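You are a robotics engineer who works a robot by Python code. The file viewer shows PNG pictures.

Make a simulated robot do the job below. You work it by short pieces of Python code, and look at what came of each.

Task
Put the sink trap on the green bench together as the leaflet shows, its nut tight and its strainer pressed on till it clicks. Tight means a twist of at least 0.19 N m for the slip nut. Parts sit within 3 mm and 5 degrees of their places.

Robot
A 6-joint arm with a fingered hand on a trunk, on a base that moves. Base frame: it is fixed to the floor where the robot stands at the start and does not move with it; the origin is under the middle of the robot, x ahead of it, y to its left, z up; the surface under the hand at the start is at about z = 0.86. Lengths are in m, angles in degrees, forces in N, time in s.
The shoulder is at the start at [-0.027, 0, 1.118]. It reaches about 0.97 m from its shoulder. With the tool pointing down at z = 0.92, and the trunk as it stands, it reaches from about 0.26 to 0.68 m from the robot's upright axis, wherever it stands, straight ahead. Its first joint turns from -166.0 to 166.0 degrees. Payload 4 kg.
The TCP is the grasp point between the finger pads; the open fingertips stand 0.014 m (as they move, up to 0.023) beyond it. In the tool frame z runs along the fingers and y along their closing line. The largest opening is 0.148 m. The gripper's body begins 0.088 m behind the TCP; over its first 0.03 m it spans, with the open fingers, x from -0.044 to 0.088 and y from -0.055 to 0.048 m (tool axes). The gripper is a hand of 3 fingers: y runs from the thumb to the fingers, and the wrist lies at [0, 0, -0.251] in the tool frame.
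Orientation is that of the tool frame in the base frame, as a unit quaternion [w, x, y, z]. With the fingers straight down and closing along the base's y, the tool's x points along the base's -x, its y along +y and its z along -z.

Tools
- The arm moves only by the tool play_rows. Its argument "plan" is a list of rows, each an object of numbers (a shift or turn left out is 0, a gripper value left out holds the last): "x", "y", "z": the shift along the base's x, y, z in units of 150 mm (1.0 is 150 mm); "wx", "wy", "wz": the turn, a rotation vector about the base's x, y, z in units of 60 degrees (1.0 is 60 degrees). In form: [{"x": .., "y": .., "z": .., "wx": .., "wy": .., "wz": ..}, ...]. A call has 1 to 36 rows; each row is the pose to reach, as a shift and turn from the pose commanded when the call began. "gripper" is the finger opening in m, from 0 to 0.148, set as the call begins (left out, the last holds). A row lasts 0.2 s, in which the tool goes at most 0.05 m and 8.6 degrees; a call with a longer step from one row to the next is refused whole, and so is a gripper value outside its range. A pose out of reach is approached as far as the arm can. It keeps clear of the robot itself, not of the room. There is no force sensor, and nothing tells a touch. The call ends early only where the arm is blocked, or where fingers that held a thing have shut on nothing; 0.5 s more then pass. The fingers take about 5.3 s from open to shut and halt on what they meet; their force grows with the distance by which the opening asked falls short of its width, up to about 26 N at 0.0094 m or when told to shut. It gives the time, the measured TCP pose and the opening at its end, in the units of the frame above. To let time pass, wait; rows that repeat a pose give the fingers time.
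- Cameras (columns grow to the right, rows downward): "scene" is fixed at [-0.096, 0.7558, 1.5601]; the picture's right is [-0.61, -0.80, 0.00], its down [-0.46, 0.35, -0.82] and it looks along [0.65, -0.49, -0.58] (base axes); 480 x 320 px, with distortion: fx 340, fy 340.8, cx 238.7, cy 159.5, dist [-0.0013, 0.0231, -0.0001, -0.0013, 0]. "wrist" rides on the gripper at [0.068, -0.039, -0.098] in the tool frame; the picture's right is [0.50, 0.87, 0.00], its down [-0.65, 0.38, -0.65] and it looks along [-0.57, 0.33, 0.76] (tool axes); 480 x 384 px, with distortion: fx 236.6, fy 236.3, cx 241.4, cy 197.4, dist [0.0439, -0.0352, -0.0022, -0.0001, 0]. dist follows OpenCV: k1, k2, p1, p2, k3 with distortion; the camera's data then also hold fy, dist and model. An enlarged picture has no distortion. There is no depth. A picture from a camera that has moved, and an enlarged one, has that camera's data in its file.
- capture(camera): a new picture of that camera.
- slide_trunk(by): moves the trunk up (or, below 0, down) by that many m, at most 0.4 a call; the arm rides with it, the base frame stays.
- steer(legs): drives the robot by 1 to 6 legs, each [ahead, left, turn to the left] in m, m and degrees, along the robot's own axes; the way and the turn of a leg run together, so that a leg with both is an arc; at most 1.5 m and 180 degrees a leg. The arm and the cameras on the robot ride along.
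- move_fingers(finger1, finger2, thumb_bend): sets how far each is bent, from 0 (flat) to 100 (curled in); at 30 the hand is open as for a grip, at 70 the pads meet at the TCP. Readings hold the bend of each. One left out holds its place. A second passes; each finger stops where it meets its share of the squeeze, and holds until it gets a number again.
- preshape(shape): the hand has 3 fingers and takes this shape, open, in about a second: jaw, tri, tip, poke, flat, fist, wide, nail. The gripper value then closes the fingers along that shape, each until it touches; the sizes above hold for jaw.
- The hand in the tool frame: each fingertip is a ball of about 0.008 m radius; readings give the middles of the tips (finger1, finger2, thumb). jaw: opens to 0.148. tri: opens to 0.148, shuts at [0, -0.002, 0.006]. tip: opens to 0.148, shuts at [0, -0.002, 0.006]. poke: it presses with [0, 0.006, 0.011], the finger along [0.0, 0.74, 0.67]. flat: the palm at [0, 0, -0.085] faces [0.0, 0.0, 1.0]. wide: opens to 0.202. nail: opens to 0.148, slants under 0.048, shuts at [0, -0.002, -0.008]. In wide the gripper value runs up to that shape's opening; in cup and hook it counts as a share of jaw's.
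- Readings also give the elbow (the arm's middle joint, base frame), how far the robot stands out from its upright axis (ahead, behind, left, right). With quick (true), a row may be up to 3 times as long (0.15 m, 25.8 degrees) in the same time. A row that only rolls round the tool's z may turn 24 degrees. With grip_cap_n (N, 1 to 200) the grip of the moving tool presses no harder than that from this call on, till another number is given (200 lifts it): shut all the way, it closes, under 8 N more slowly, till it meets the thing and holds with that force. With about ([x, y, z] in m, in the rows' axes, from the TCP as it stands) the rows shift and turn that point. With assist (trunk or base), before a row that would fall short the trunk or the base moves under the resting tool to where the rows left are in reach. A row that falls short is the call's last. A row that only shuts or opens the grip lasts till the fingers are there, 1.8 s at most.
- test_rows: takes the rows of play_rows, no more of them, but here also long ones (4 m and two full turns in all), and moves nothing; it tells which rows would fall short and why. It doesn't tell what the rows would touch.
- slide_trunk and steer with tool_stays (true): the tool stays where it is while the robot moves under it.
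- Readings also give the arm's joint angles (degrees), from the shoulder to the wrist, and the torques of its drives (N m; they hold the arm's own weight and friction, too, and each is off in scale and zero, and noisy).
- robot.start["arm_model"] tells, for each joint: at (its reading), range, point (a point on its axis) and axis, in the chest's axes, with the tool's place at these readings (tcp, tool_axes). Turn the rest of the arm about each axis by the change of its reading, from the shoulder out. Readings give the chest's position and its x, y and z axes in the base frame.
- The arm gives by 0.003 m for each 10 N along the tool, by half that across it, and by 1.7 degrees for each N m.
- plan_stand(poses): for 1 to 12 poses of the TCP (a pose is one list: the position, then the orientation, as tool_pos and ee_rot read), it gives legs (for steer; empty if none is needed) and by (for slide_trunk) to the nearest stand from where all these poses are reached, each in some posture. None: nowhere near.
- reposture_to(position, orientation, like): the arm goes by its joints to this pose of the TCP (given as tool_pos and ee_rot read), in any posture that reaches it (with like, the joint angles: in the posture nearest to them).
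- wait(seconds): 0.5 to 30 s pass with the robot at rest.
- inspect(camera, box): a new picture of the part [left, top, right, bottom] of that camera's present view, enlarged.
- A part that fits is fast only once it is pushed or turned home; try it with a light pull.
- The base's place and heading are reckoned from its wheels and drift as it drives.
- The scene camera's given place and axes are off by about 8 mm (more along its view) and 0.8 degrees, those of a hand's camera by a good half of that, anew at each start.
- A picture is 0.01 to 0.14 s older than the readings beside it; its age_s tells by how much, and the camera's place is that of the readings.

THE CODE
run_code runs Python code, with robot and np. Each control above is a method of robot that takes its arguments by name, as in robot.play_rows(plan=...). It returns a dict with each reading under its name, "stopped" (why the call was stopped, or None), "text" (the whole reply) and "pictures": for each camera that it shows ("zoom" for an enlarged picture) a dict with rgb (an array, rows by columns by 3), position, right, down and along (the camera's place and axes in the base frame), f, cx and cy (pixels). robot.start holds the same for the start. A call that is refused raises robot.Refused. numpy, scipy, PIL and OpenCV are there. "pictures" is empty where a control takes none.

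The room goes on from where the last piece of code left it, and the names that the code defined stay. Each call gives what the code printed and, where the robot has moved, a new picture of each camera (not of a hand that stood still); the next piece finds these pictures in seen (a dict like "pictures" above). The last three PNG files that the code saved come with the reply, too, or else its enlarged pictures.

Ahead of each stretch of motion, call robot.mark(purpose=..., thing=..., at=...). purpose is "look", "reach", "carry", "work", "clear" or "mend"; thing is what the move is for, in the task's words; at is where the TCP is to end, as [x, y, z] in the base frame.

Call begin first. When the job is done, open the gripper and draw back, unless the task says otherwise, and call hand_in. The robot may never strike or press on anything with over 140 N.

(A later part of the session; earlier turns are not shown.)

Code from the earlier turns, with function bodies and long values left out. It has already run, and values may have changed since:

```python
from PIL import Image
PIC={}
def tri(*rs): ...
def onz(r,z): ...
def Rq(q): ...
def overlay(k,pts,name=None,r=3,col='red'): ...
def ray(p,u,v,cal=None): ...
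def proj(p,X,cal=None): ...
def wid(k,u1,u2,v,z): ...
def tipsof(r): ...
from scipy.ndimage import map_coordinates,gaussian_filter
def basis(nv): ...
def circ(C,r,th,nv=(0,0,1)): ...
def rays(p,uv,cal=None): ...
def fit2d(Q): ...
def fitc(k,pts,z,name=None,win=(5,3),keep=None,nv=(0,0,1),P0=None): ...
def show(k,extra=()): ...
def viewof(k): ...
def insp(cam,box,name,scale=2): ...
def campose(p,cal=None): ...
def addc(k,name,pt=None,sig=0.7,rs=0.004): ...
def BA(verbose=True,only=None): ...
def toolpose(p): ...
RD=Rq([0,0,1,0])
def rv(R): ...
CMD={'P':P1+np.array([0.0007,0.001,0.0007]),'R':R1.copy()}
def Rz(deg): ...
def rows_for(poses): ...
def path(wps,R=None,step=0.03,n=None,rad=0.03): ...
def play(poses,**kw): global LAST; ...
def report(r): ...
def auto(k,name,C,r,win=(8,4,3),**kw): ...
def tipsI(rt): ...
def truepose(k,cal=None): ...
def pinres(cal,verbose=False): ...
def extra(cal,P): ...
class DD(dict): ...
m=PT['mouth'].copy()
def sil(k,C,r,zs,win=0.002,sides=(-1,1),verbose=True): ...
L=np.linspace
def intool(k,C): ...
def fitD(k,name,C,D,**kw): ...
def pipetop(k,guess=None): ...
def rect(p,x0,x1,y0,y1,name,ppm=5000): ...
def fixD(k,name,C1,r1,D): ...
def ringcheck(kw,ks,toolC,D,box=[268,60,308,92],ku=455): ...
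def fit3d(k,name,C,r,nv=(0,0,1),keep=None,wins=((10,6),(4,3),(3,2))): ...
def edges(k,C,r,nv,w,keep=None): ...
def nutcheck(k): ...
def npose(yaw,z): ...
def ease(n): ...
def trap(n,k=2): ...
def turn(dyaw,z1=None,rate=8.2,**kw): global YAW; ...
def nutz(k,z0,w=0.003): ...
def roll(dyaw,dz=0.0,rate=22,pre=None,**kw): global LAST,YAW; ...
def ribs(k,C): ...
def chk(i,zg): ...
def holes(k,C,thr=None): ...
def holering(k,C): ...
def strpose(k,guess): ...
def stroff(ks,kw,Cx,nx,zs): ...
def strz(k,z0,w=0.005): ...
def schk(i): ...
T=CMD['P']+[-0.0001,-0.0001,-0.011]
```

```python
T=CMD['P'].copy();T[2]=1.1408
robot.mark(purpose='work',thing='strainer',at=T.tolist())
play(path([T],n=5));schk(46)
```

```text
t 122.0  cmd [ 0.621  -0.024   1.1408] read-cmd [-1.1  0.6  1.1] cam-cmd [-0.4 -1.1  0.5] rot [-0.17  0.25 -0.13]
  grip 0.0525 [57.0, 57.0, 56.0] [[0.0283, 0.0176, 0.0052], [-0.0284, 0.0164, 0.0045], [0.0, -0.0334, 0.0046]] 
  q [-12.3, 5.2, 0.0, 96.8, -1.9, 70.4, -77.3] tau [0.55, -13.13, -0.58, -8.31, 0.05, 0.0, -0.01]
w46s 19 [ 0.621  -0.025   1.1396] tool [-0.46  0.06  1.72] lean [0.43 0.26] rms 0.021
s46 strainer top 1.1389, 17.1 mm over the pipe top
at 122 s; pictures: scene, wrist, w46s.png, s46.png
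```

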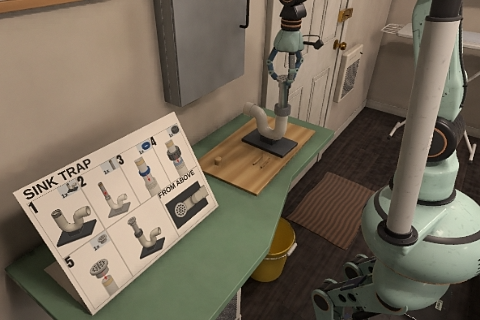

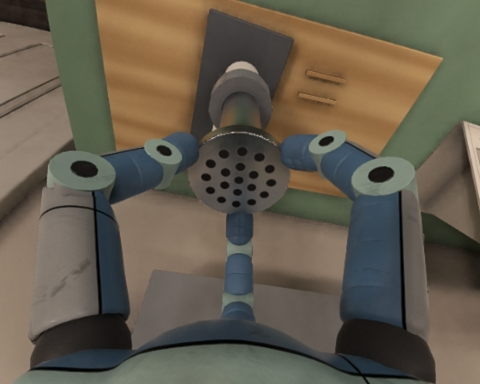

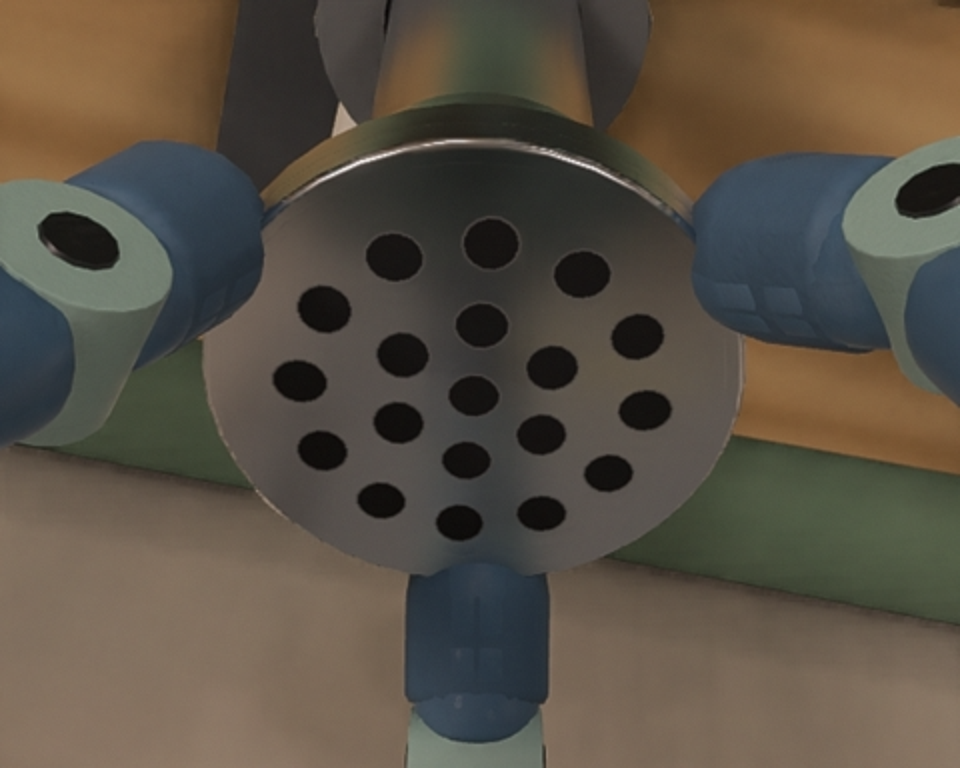

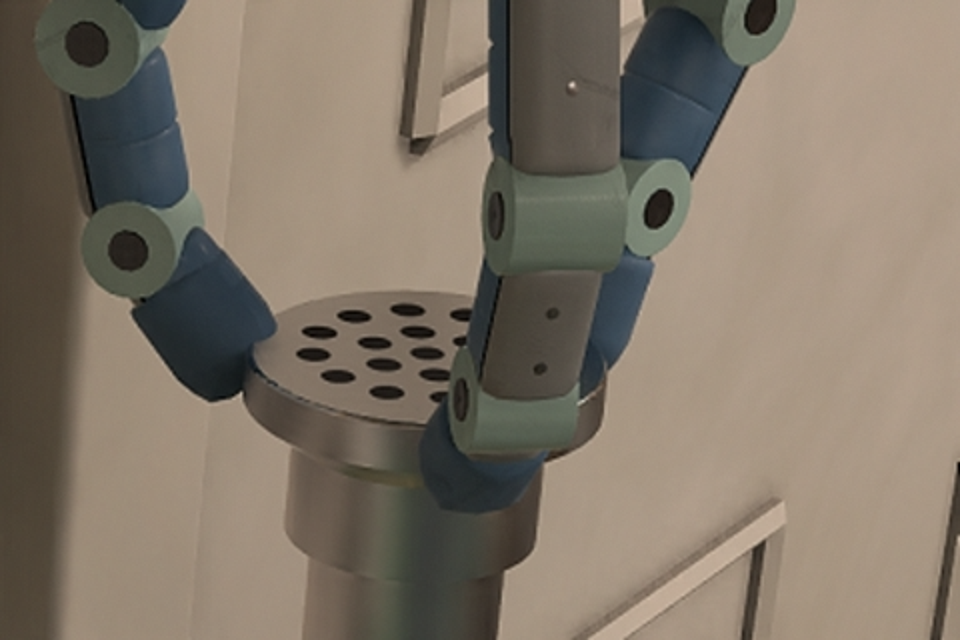

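```python
for k,zt in [('s42',1.1465),('s43',1.1372),('s44',1.1363),('s45',1.1364),('s46',1.1389)]:
    a,_=sil(k,m,0.01588,L(1.094,1.099,8),verbose=False);b,_=sil(k,m,0.0204,L(zt-0.028,zt-0.022,8),verbose=False);print(k,'pipe %.2f skirt %.2f diff %.2f'%(a*1e3,b*1e3,(b-a)*1e3))
insp('scene',[262,76,306,116],'s46b');insp('scene',[265,68,311,120],'s46c');insp('scene',[262,84,302,118],'s46d')
def hp(k,box,g=12):
    a=PIC[k]['rgb'].astype(float).mean(2);a=gaussian_filter(a,0.5)-gaussian_filter(a,2.5);l,t,r_,b=[v//2 for v in box];return np.clip(128+g*a[t:b,l:r_],0,255).astype(np.uint8)
im=np.hstack([hp('s38',[380,150,590,530]),hp('s46b',[380,150,590,530]),hp('s8',[330,150,540,530]),hp('s46c',[330,150,540,530])])
Image.fromarray(im).resize((im.shape[1]*3,im.shape[0]*3),Image.BICUBIC).save('cmp.png')
insp('scene',[272,80,298,104],'s46e')
```

```text
s42 pipe -0.30 skirt -0.75 diff -0.45
s43 pipe -0.16 skirt -0.39 diff -0.23
s44 pipe -0.16 skirt -0.11 diff 0.05
s45 pipe -0.16 skirt -0.10 diff 0.06
s46 pipe -0.95 skirt -1.05 diff -0.10
at 122 s; pictures: s46d.png, cmp.png, s46e.png
```

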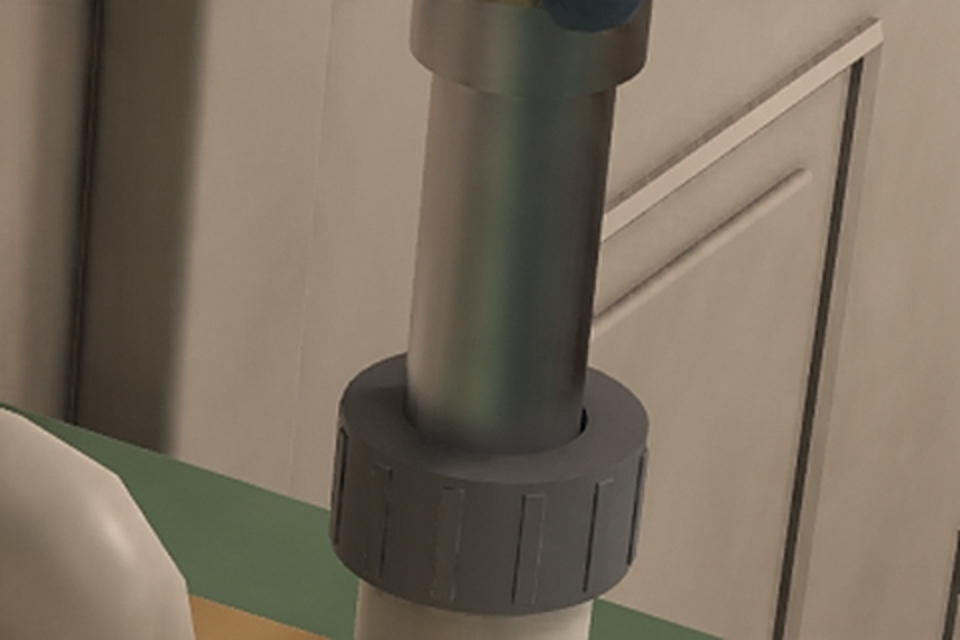

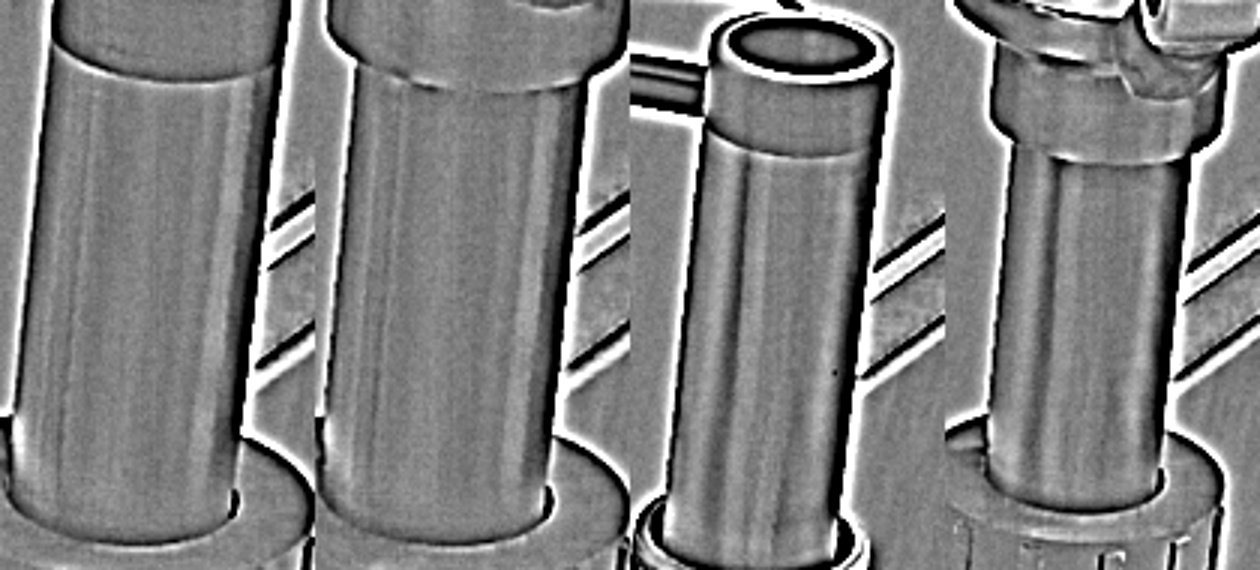

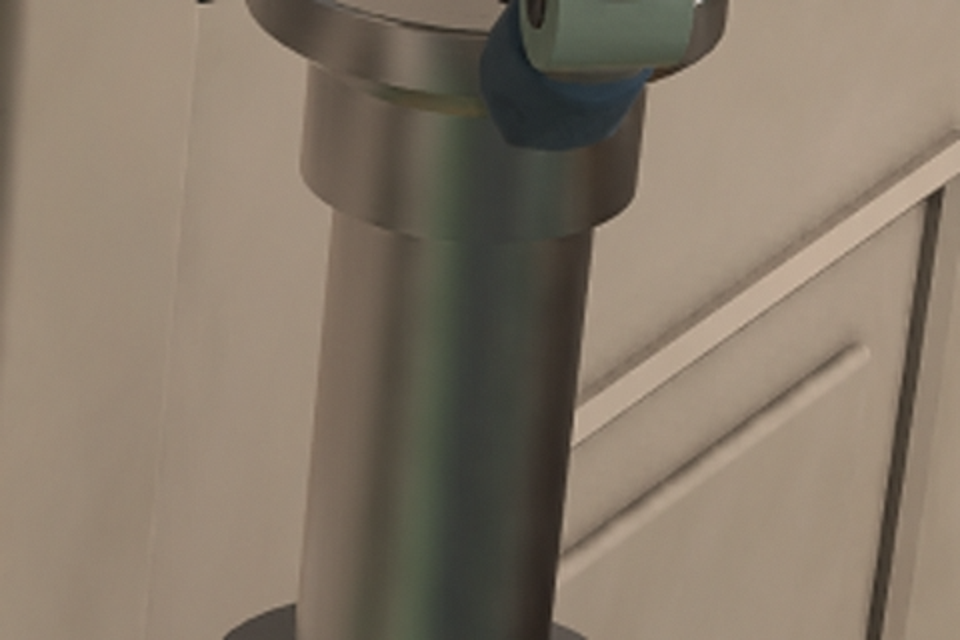

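```python
T=CMD['P']+[-0.0003,-0.0003,0.0045]
robot.mark(purpose='work',thing='strainer',at=T.tolist())
play(path([T],n=3));schk(47);insp('scene',[262,76,306,116],'s47b')
```

```text
t 122.8  cmd [ 0.6207 -0.0243  1.1453] read-cmd [0.9 1.  0.5] cam-cmd [ 0.6 -0.6  0.3] rot [-0.12  0.35 -0.13]
  grip 0.0525 [57.0, 57.0, 56.0] [[0.0283, 0.0176, 0.0052], [-0.0284, 0.0164, 0.0045], [0.0, -0.0334, 0.0046]] 
  q [-12.3, 5.0, 0.0, 96.2, -1.8, 71.2, -77.3] tau [0.09, -12.95, -0.57, -8.49, 0.08, -0.01, 0.04]
w47s 19 [ 0.6217 -0.0248  1.1439] tool [-0.47  0.06  1.74] lean [0.58 0.18] rms 0.024
s47 strainer top 1.1442, 22.4 mm over the pipe top
at 123 s; pictures: scene, wrist, w47s.png, s47.png, s47b.png
```

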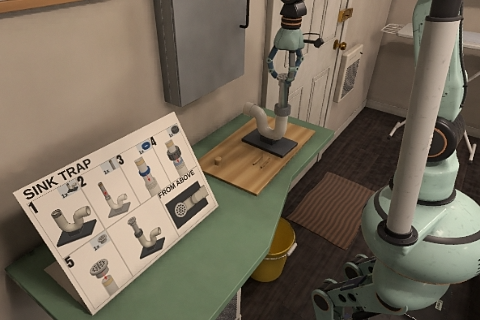

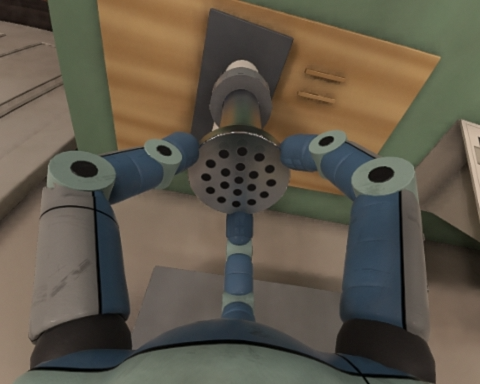

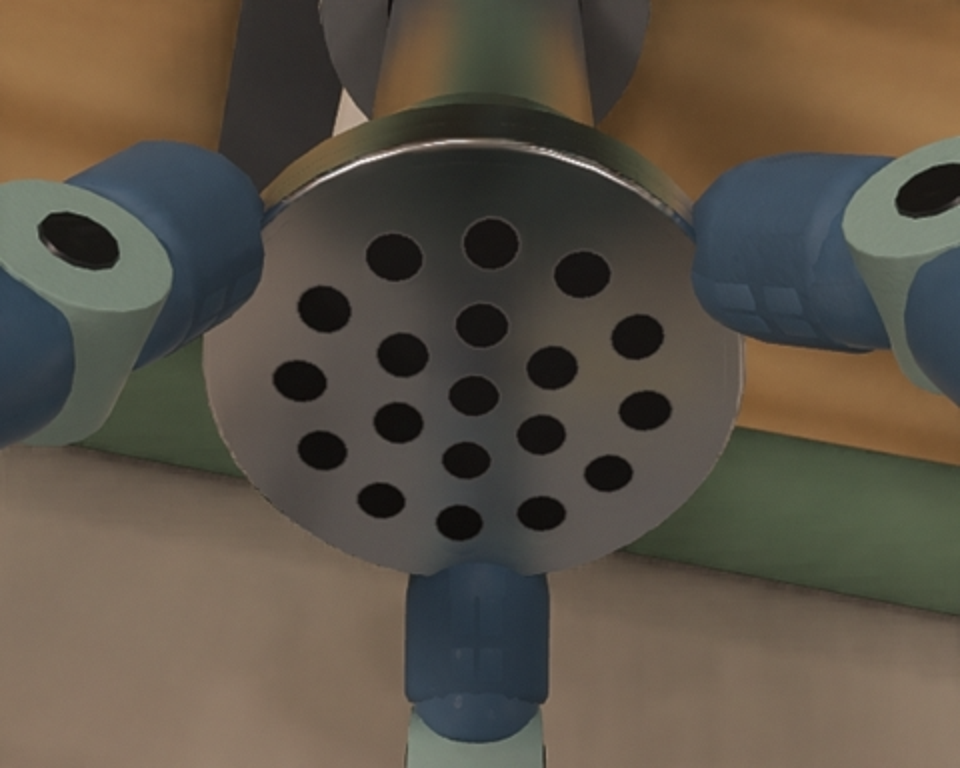

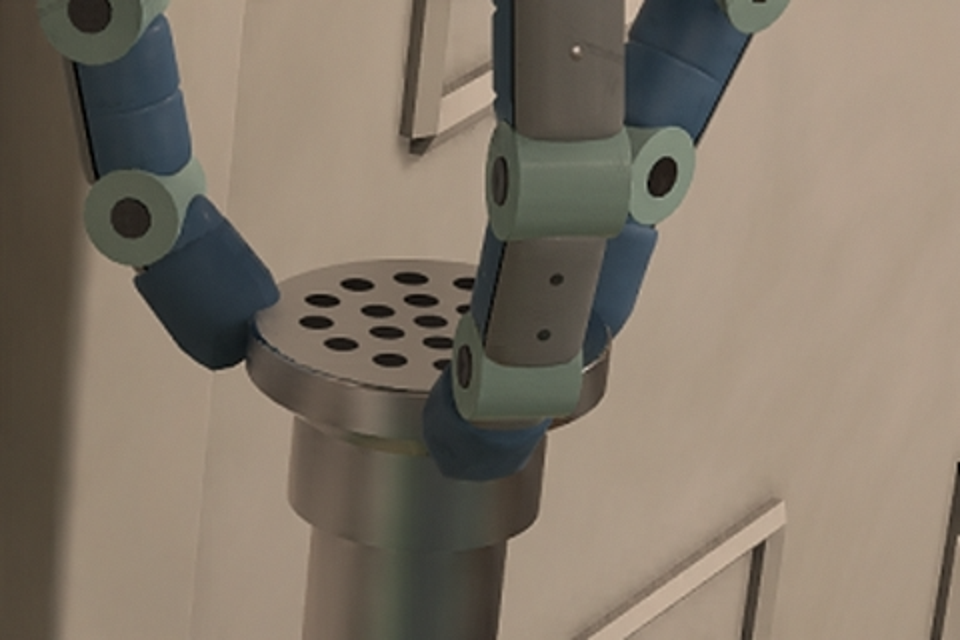

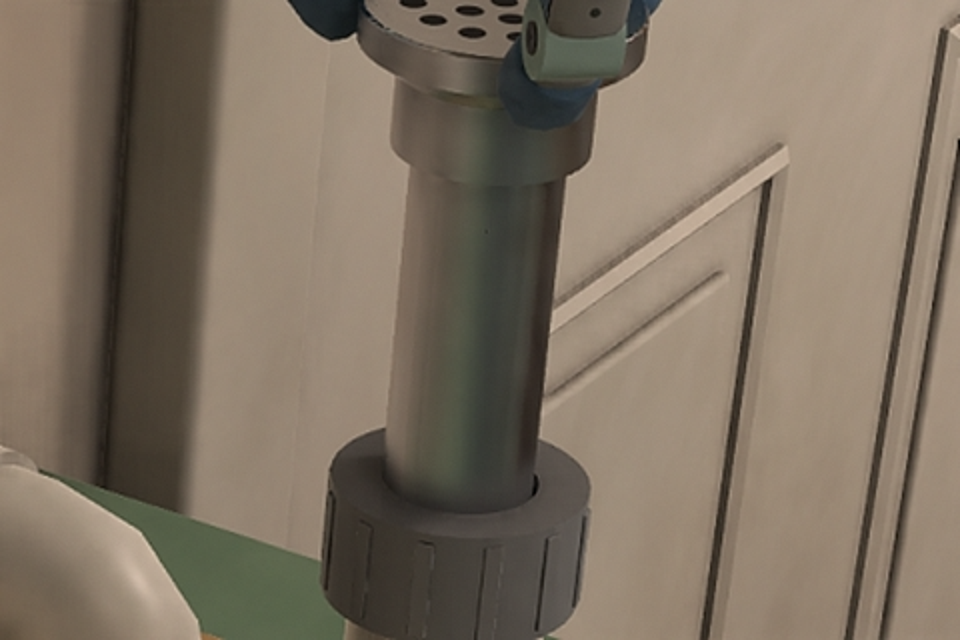

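```python
T=np.array([0.6205,-0.0243,1.1305])
robot.mark(purpose='work',thing='strainer',at=[0.6205,-0.0243,1.137])
play(path([T],n=7));schk(48)
```

```text
t 124.5  cmd [ 0.6205 -0.0243  1.1305] read-cmd [-1.  -0.8  7.9] cam-cmd [-1.1 -0.5  8. ] rot [-0.04 -0.06 -0.15]
  grip 0.0527 [57.0, 57.0, 56.0] [[0.0283, 0.0176, 0.0052], [-0.0278, 0.0176, 0.0051], [0.0, -0.0334, 0.0046]] 
  q [-12.2, 5.1, 0.0, 97.6, -1.8, 69.4, -77.3] tau [0.26, -5.23, -0.09, -1.82, -0.03, -0.01, 0.0]
w48s 19 [ 0.6198 -0.0247  1.1378] tool [-0.35  0.07  0.77] lean [0.07 0.1 ] rms 0.020
s48 strainer top 1.1363, 14.5 mm over the pipe top
at 125 s; pictures: scene, wrist, w48s.png, s48.png
```

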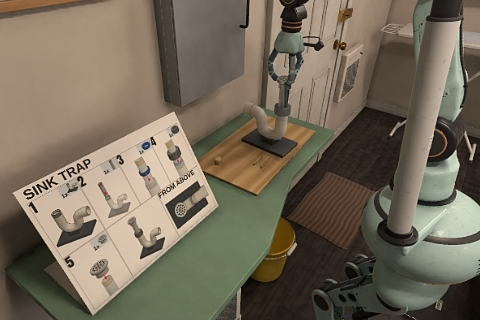

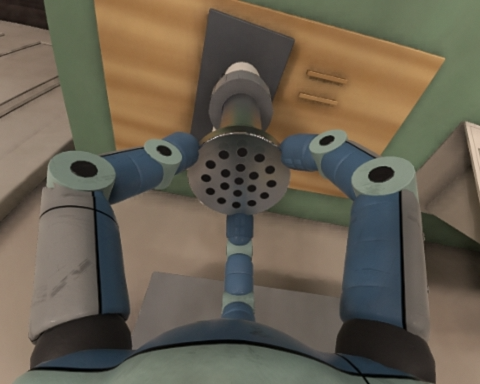

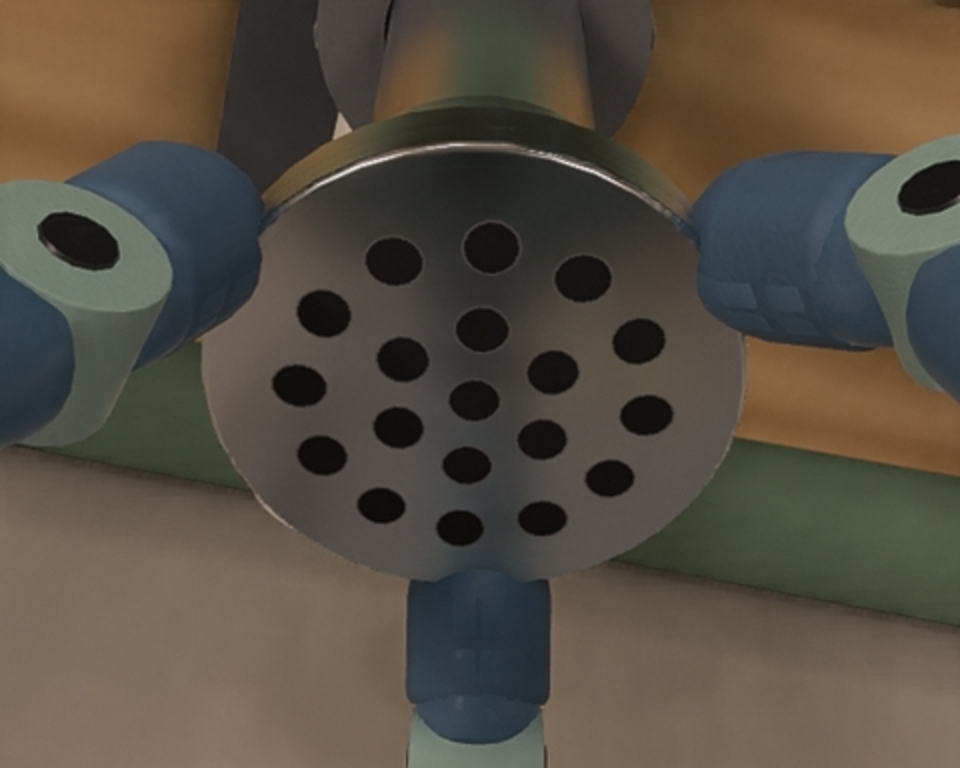

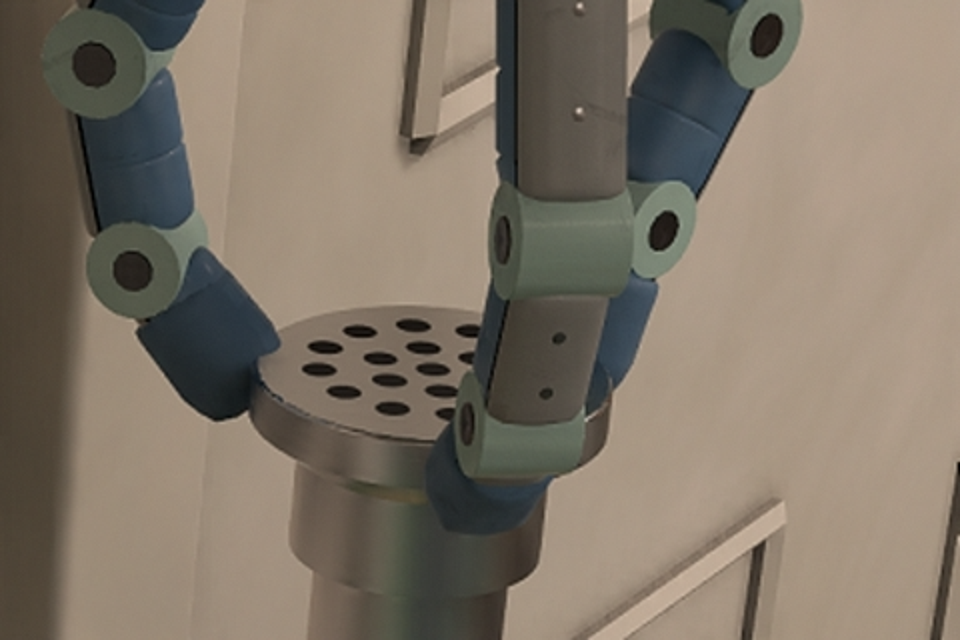

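```python
c=CMD['P'].copy();T=np.array([0.55,-0.04,1.25])
robot.mark(purpose='clear',thing='strainer',at=T.tolist())
play([(c+[0,0,0.004],RD),(c+[0,0,0.0055],RD)],gripper=0.085)
play(path([[c[0],c[1],1.21],T],step=0.035),gripper=0.12)
insp('scene',[268,60,308,92],'s49');strz('s49',1.1364);insp('scene',[262,84,302,118],'s49n');nutz('s49n',1.0132)
sil('s49n',m,0.01588,L(1.05,1.056,8));sil('s49',m,0.0204,L(1.108,1.114,8))
insp('scene',[225,62,325,165],'s49all');insp('scene',[0,0,480,320],'s49room');insp('wrist',[160,50,320,200],'w49')
```

```text
t 125.4  cmd [ 0.6205 -0.0243  1.136 ] read-cmd [-0.9 -0.3  0.7] cam-cmd [-1.8  0.2  0.3] rot [-0.1   0.21 -0.05]
  grip 0.0792 [49.0, 49.0, 47.0] [[0.0408, 0.023, 0.0056], [-0.0407, 0.0237, 0.0063], [-0.0004, -0.0494, 0.005]] 
  q [-12.3, 5.1, 0.0, 97.7, -1.8, 69.5, -77.3] tau [0.63, -11.69, -0.4, -7.94, -0.01, 0.07, 0.04]
t 127.4  cmd [ 0.55 -0.04  1.25] read-cmd [ 0.7  1.6 -0.1] cam-cmd [ 1.4  1.  -1.3] rot [-0.11  0.13 -0.03]
  grip 0.1177 [38.0, 38.0, 39.0] [[0.0598, 0.0342, 0.0065], [-0.0587, 0.0342, 0.0055], [0.0005, -0.0678, 0.0061]] 
  q [-12.8, -7.6, 0.0, 94.6, -1.8, 85.4, -77.3] tau [0.63, -7.5, -0.22, -8.16, -0.04, 0.05, 0.01]
s49 strainer top 1.1363, 14.5 mm over the pipe top
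s49n below mouth: by top 14.23, by bottom 13.83
s49n z 1.053 off -0.16 D 31.88 lat [-0.7354 -0.6777]
s49 z 1.111 off -0.08 D 40.75 lat [-0.7354 -0.6777]
at 127 s; pictures: scene, wrist, s49all.png, s49room.png, w49.png
```

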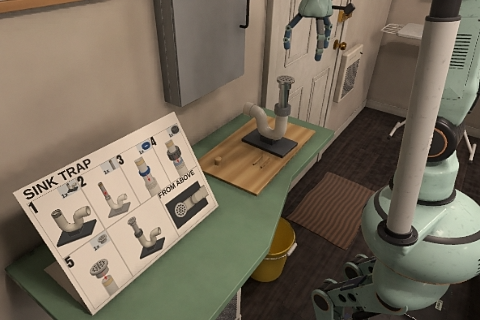

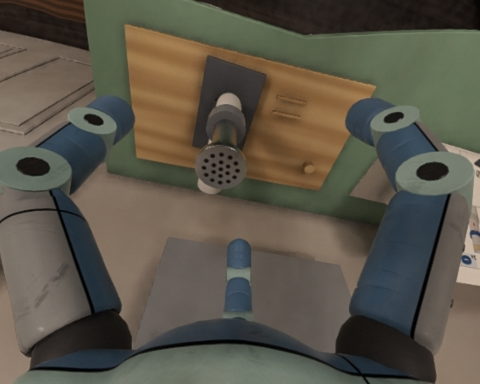

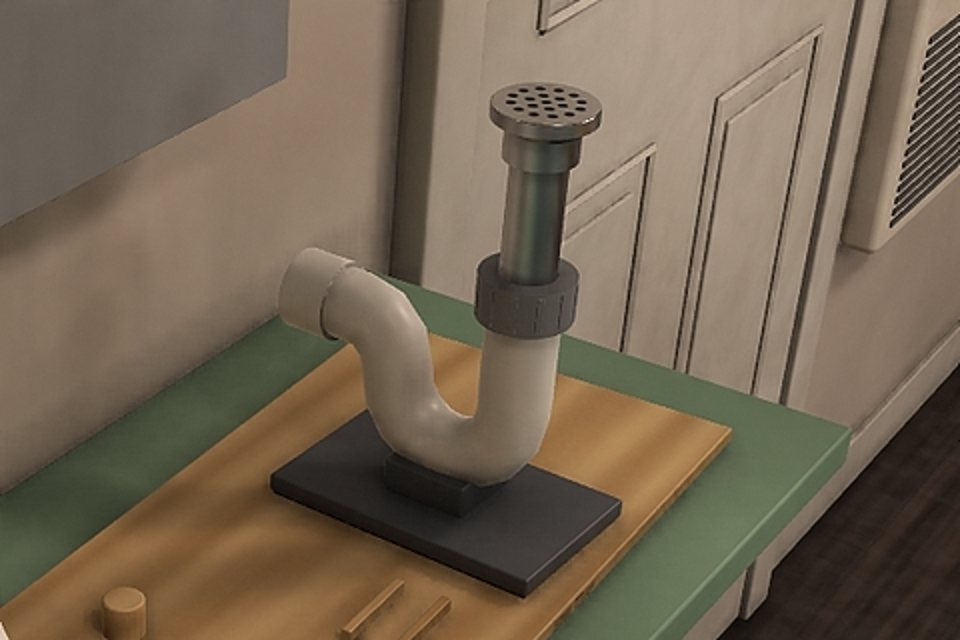

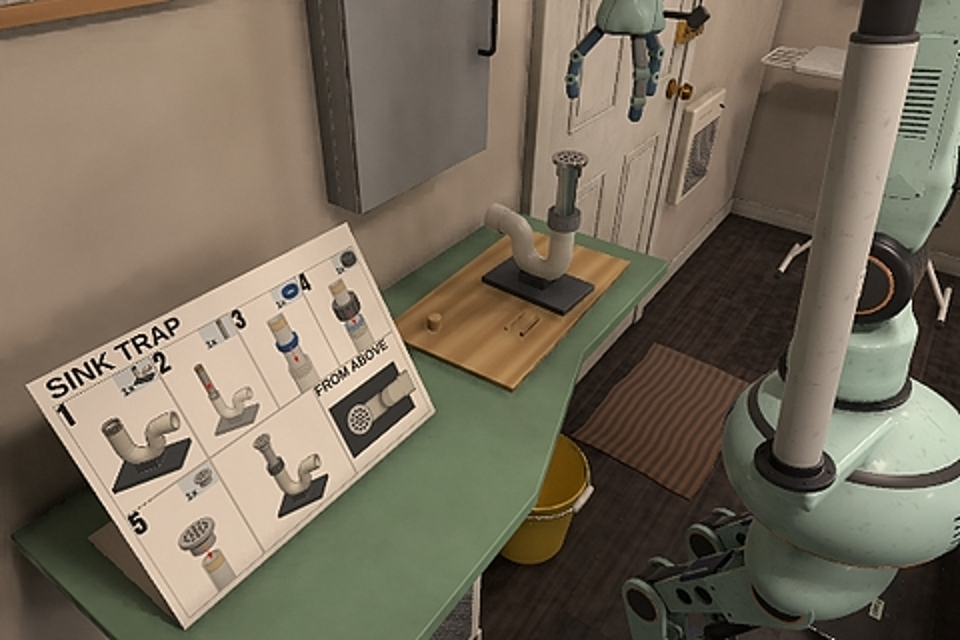

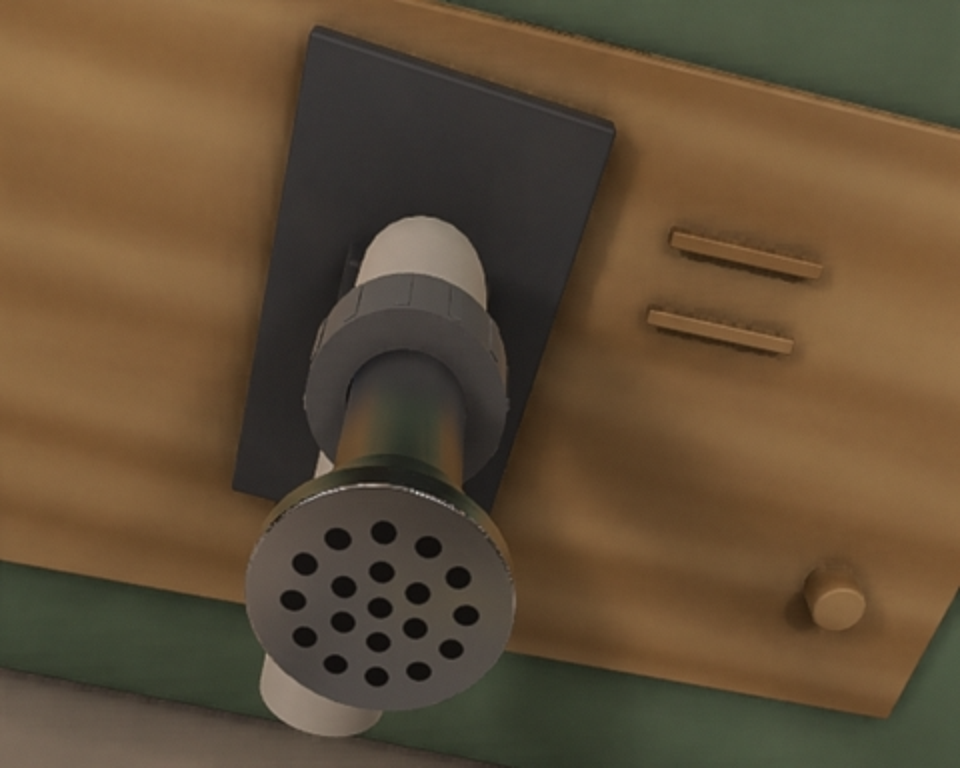

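Request:
hand_in()

```text
Handed in.
```

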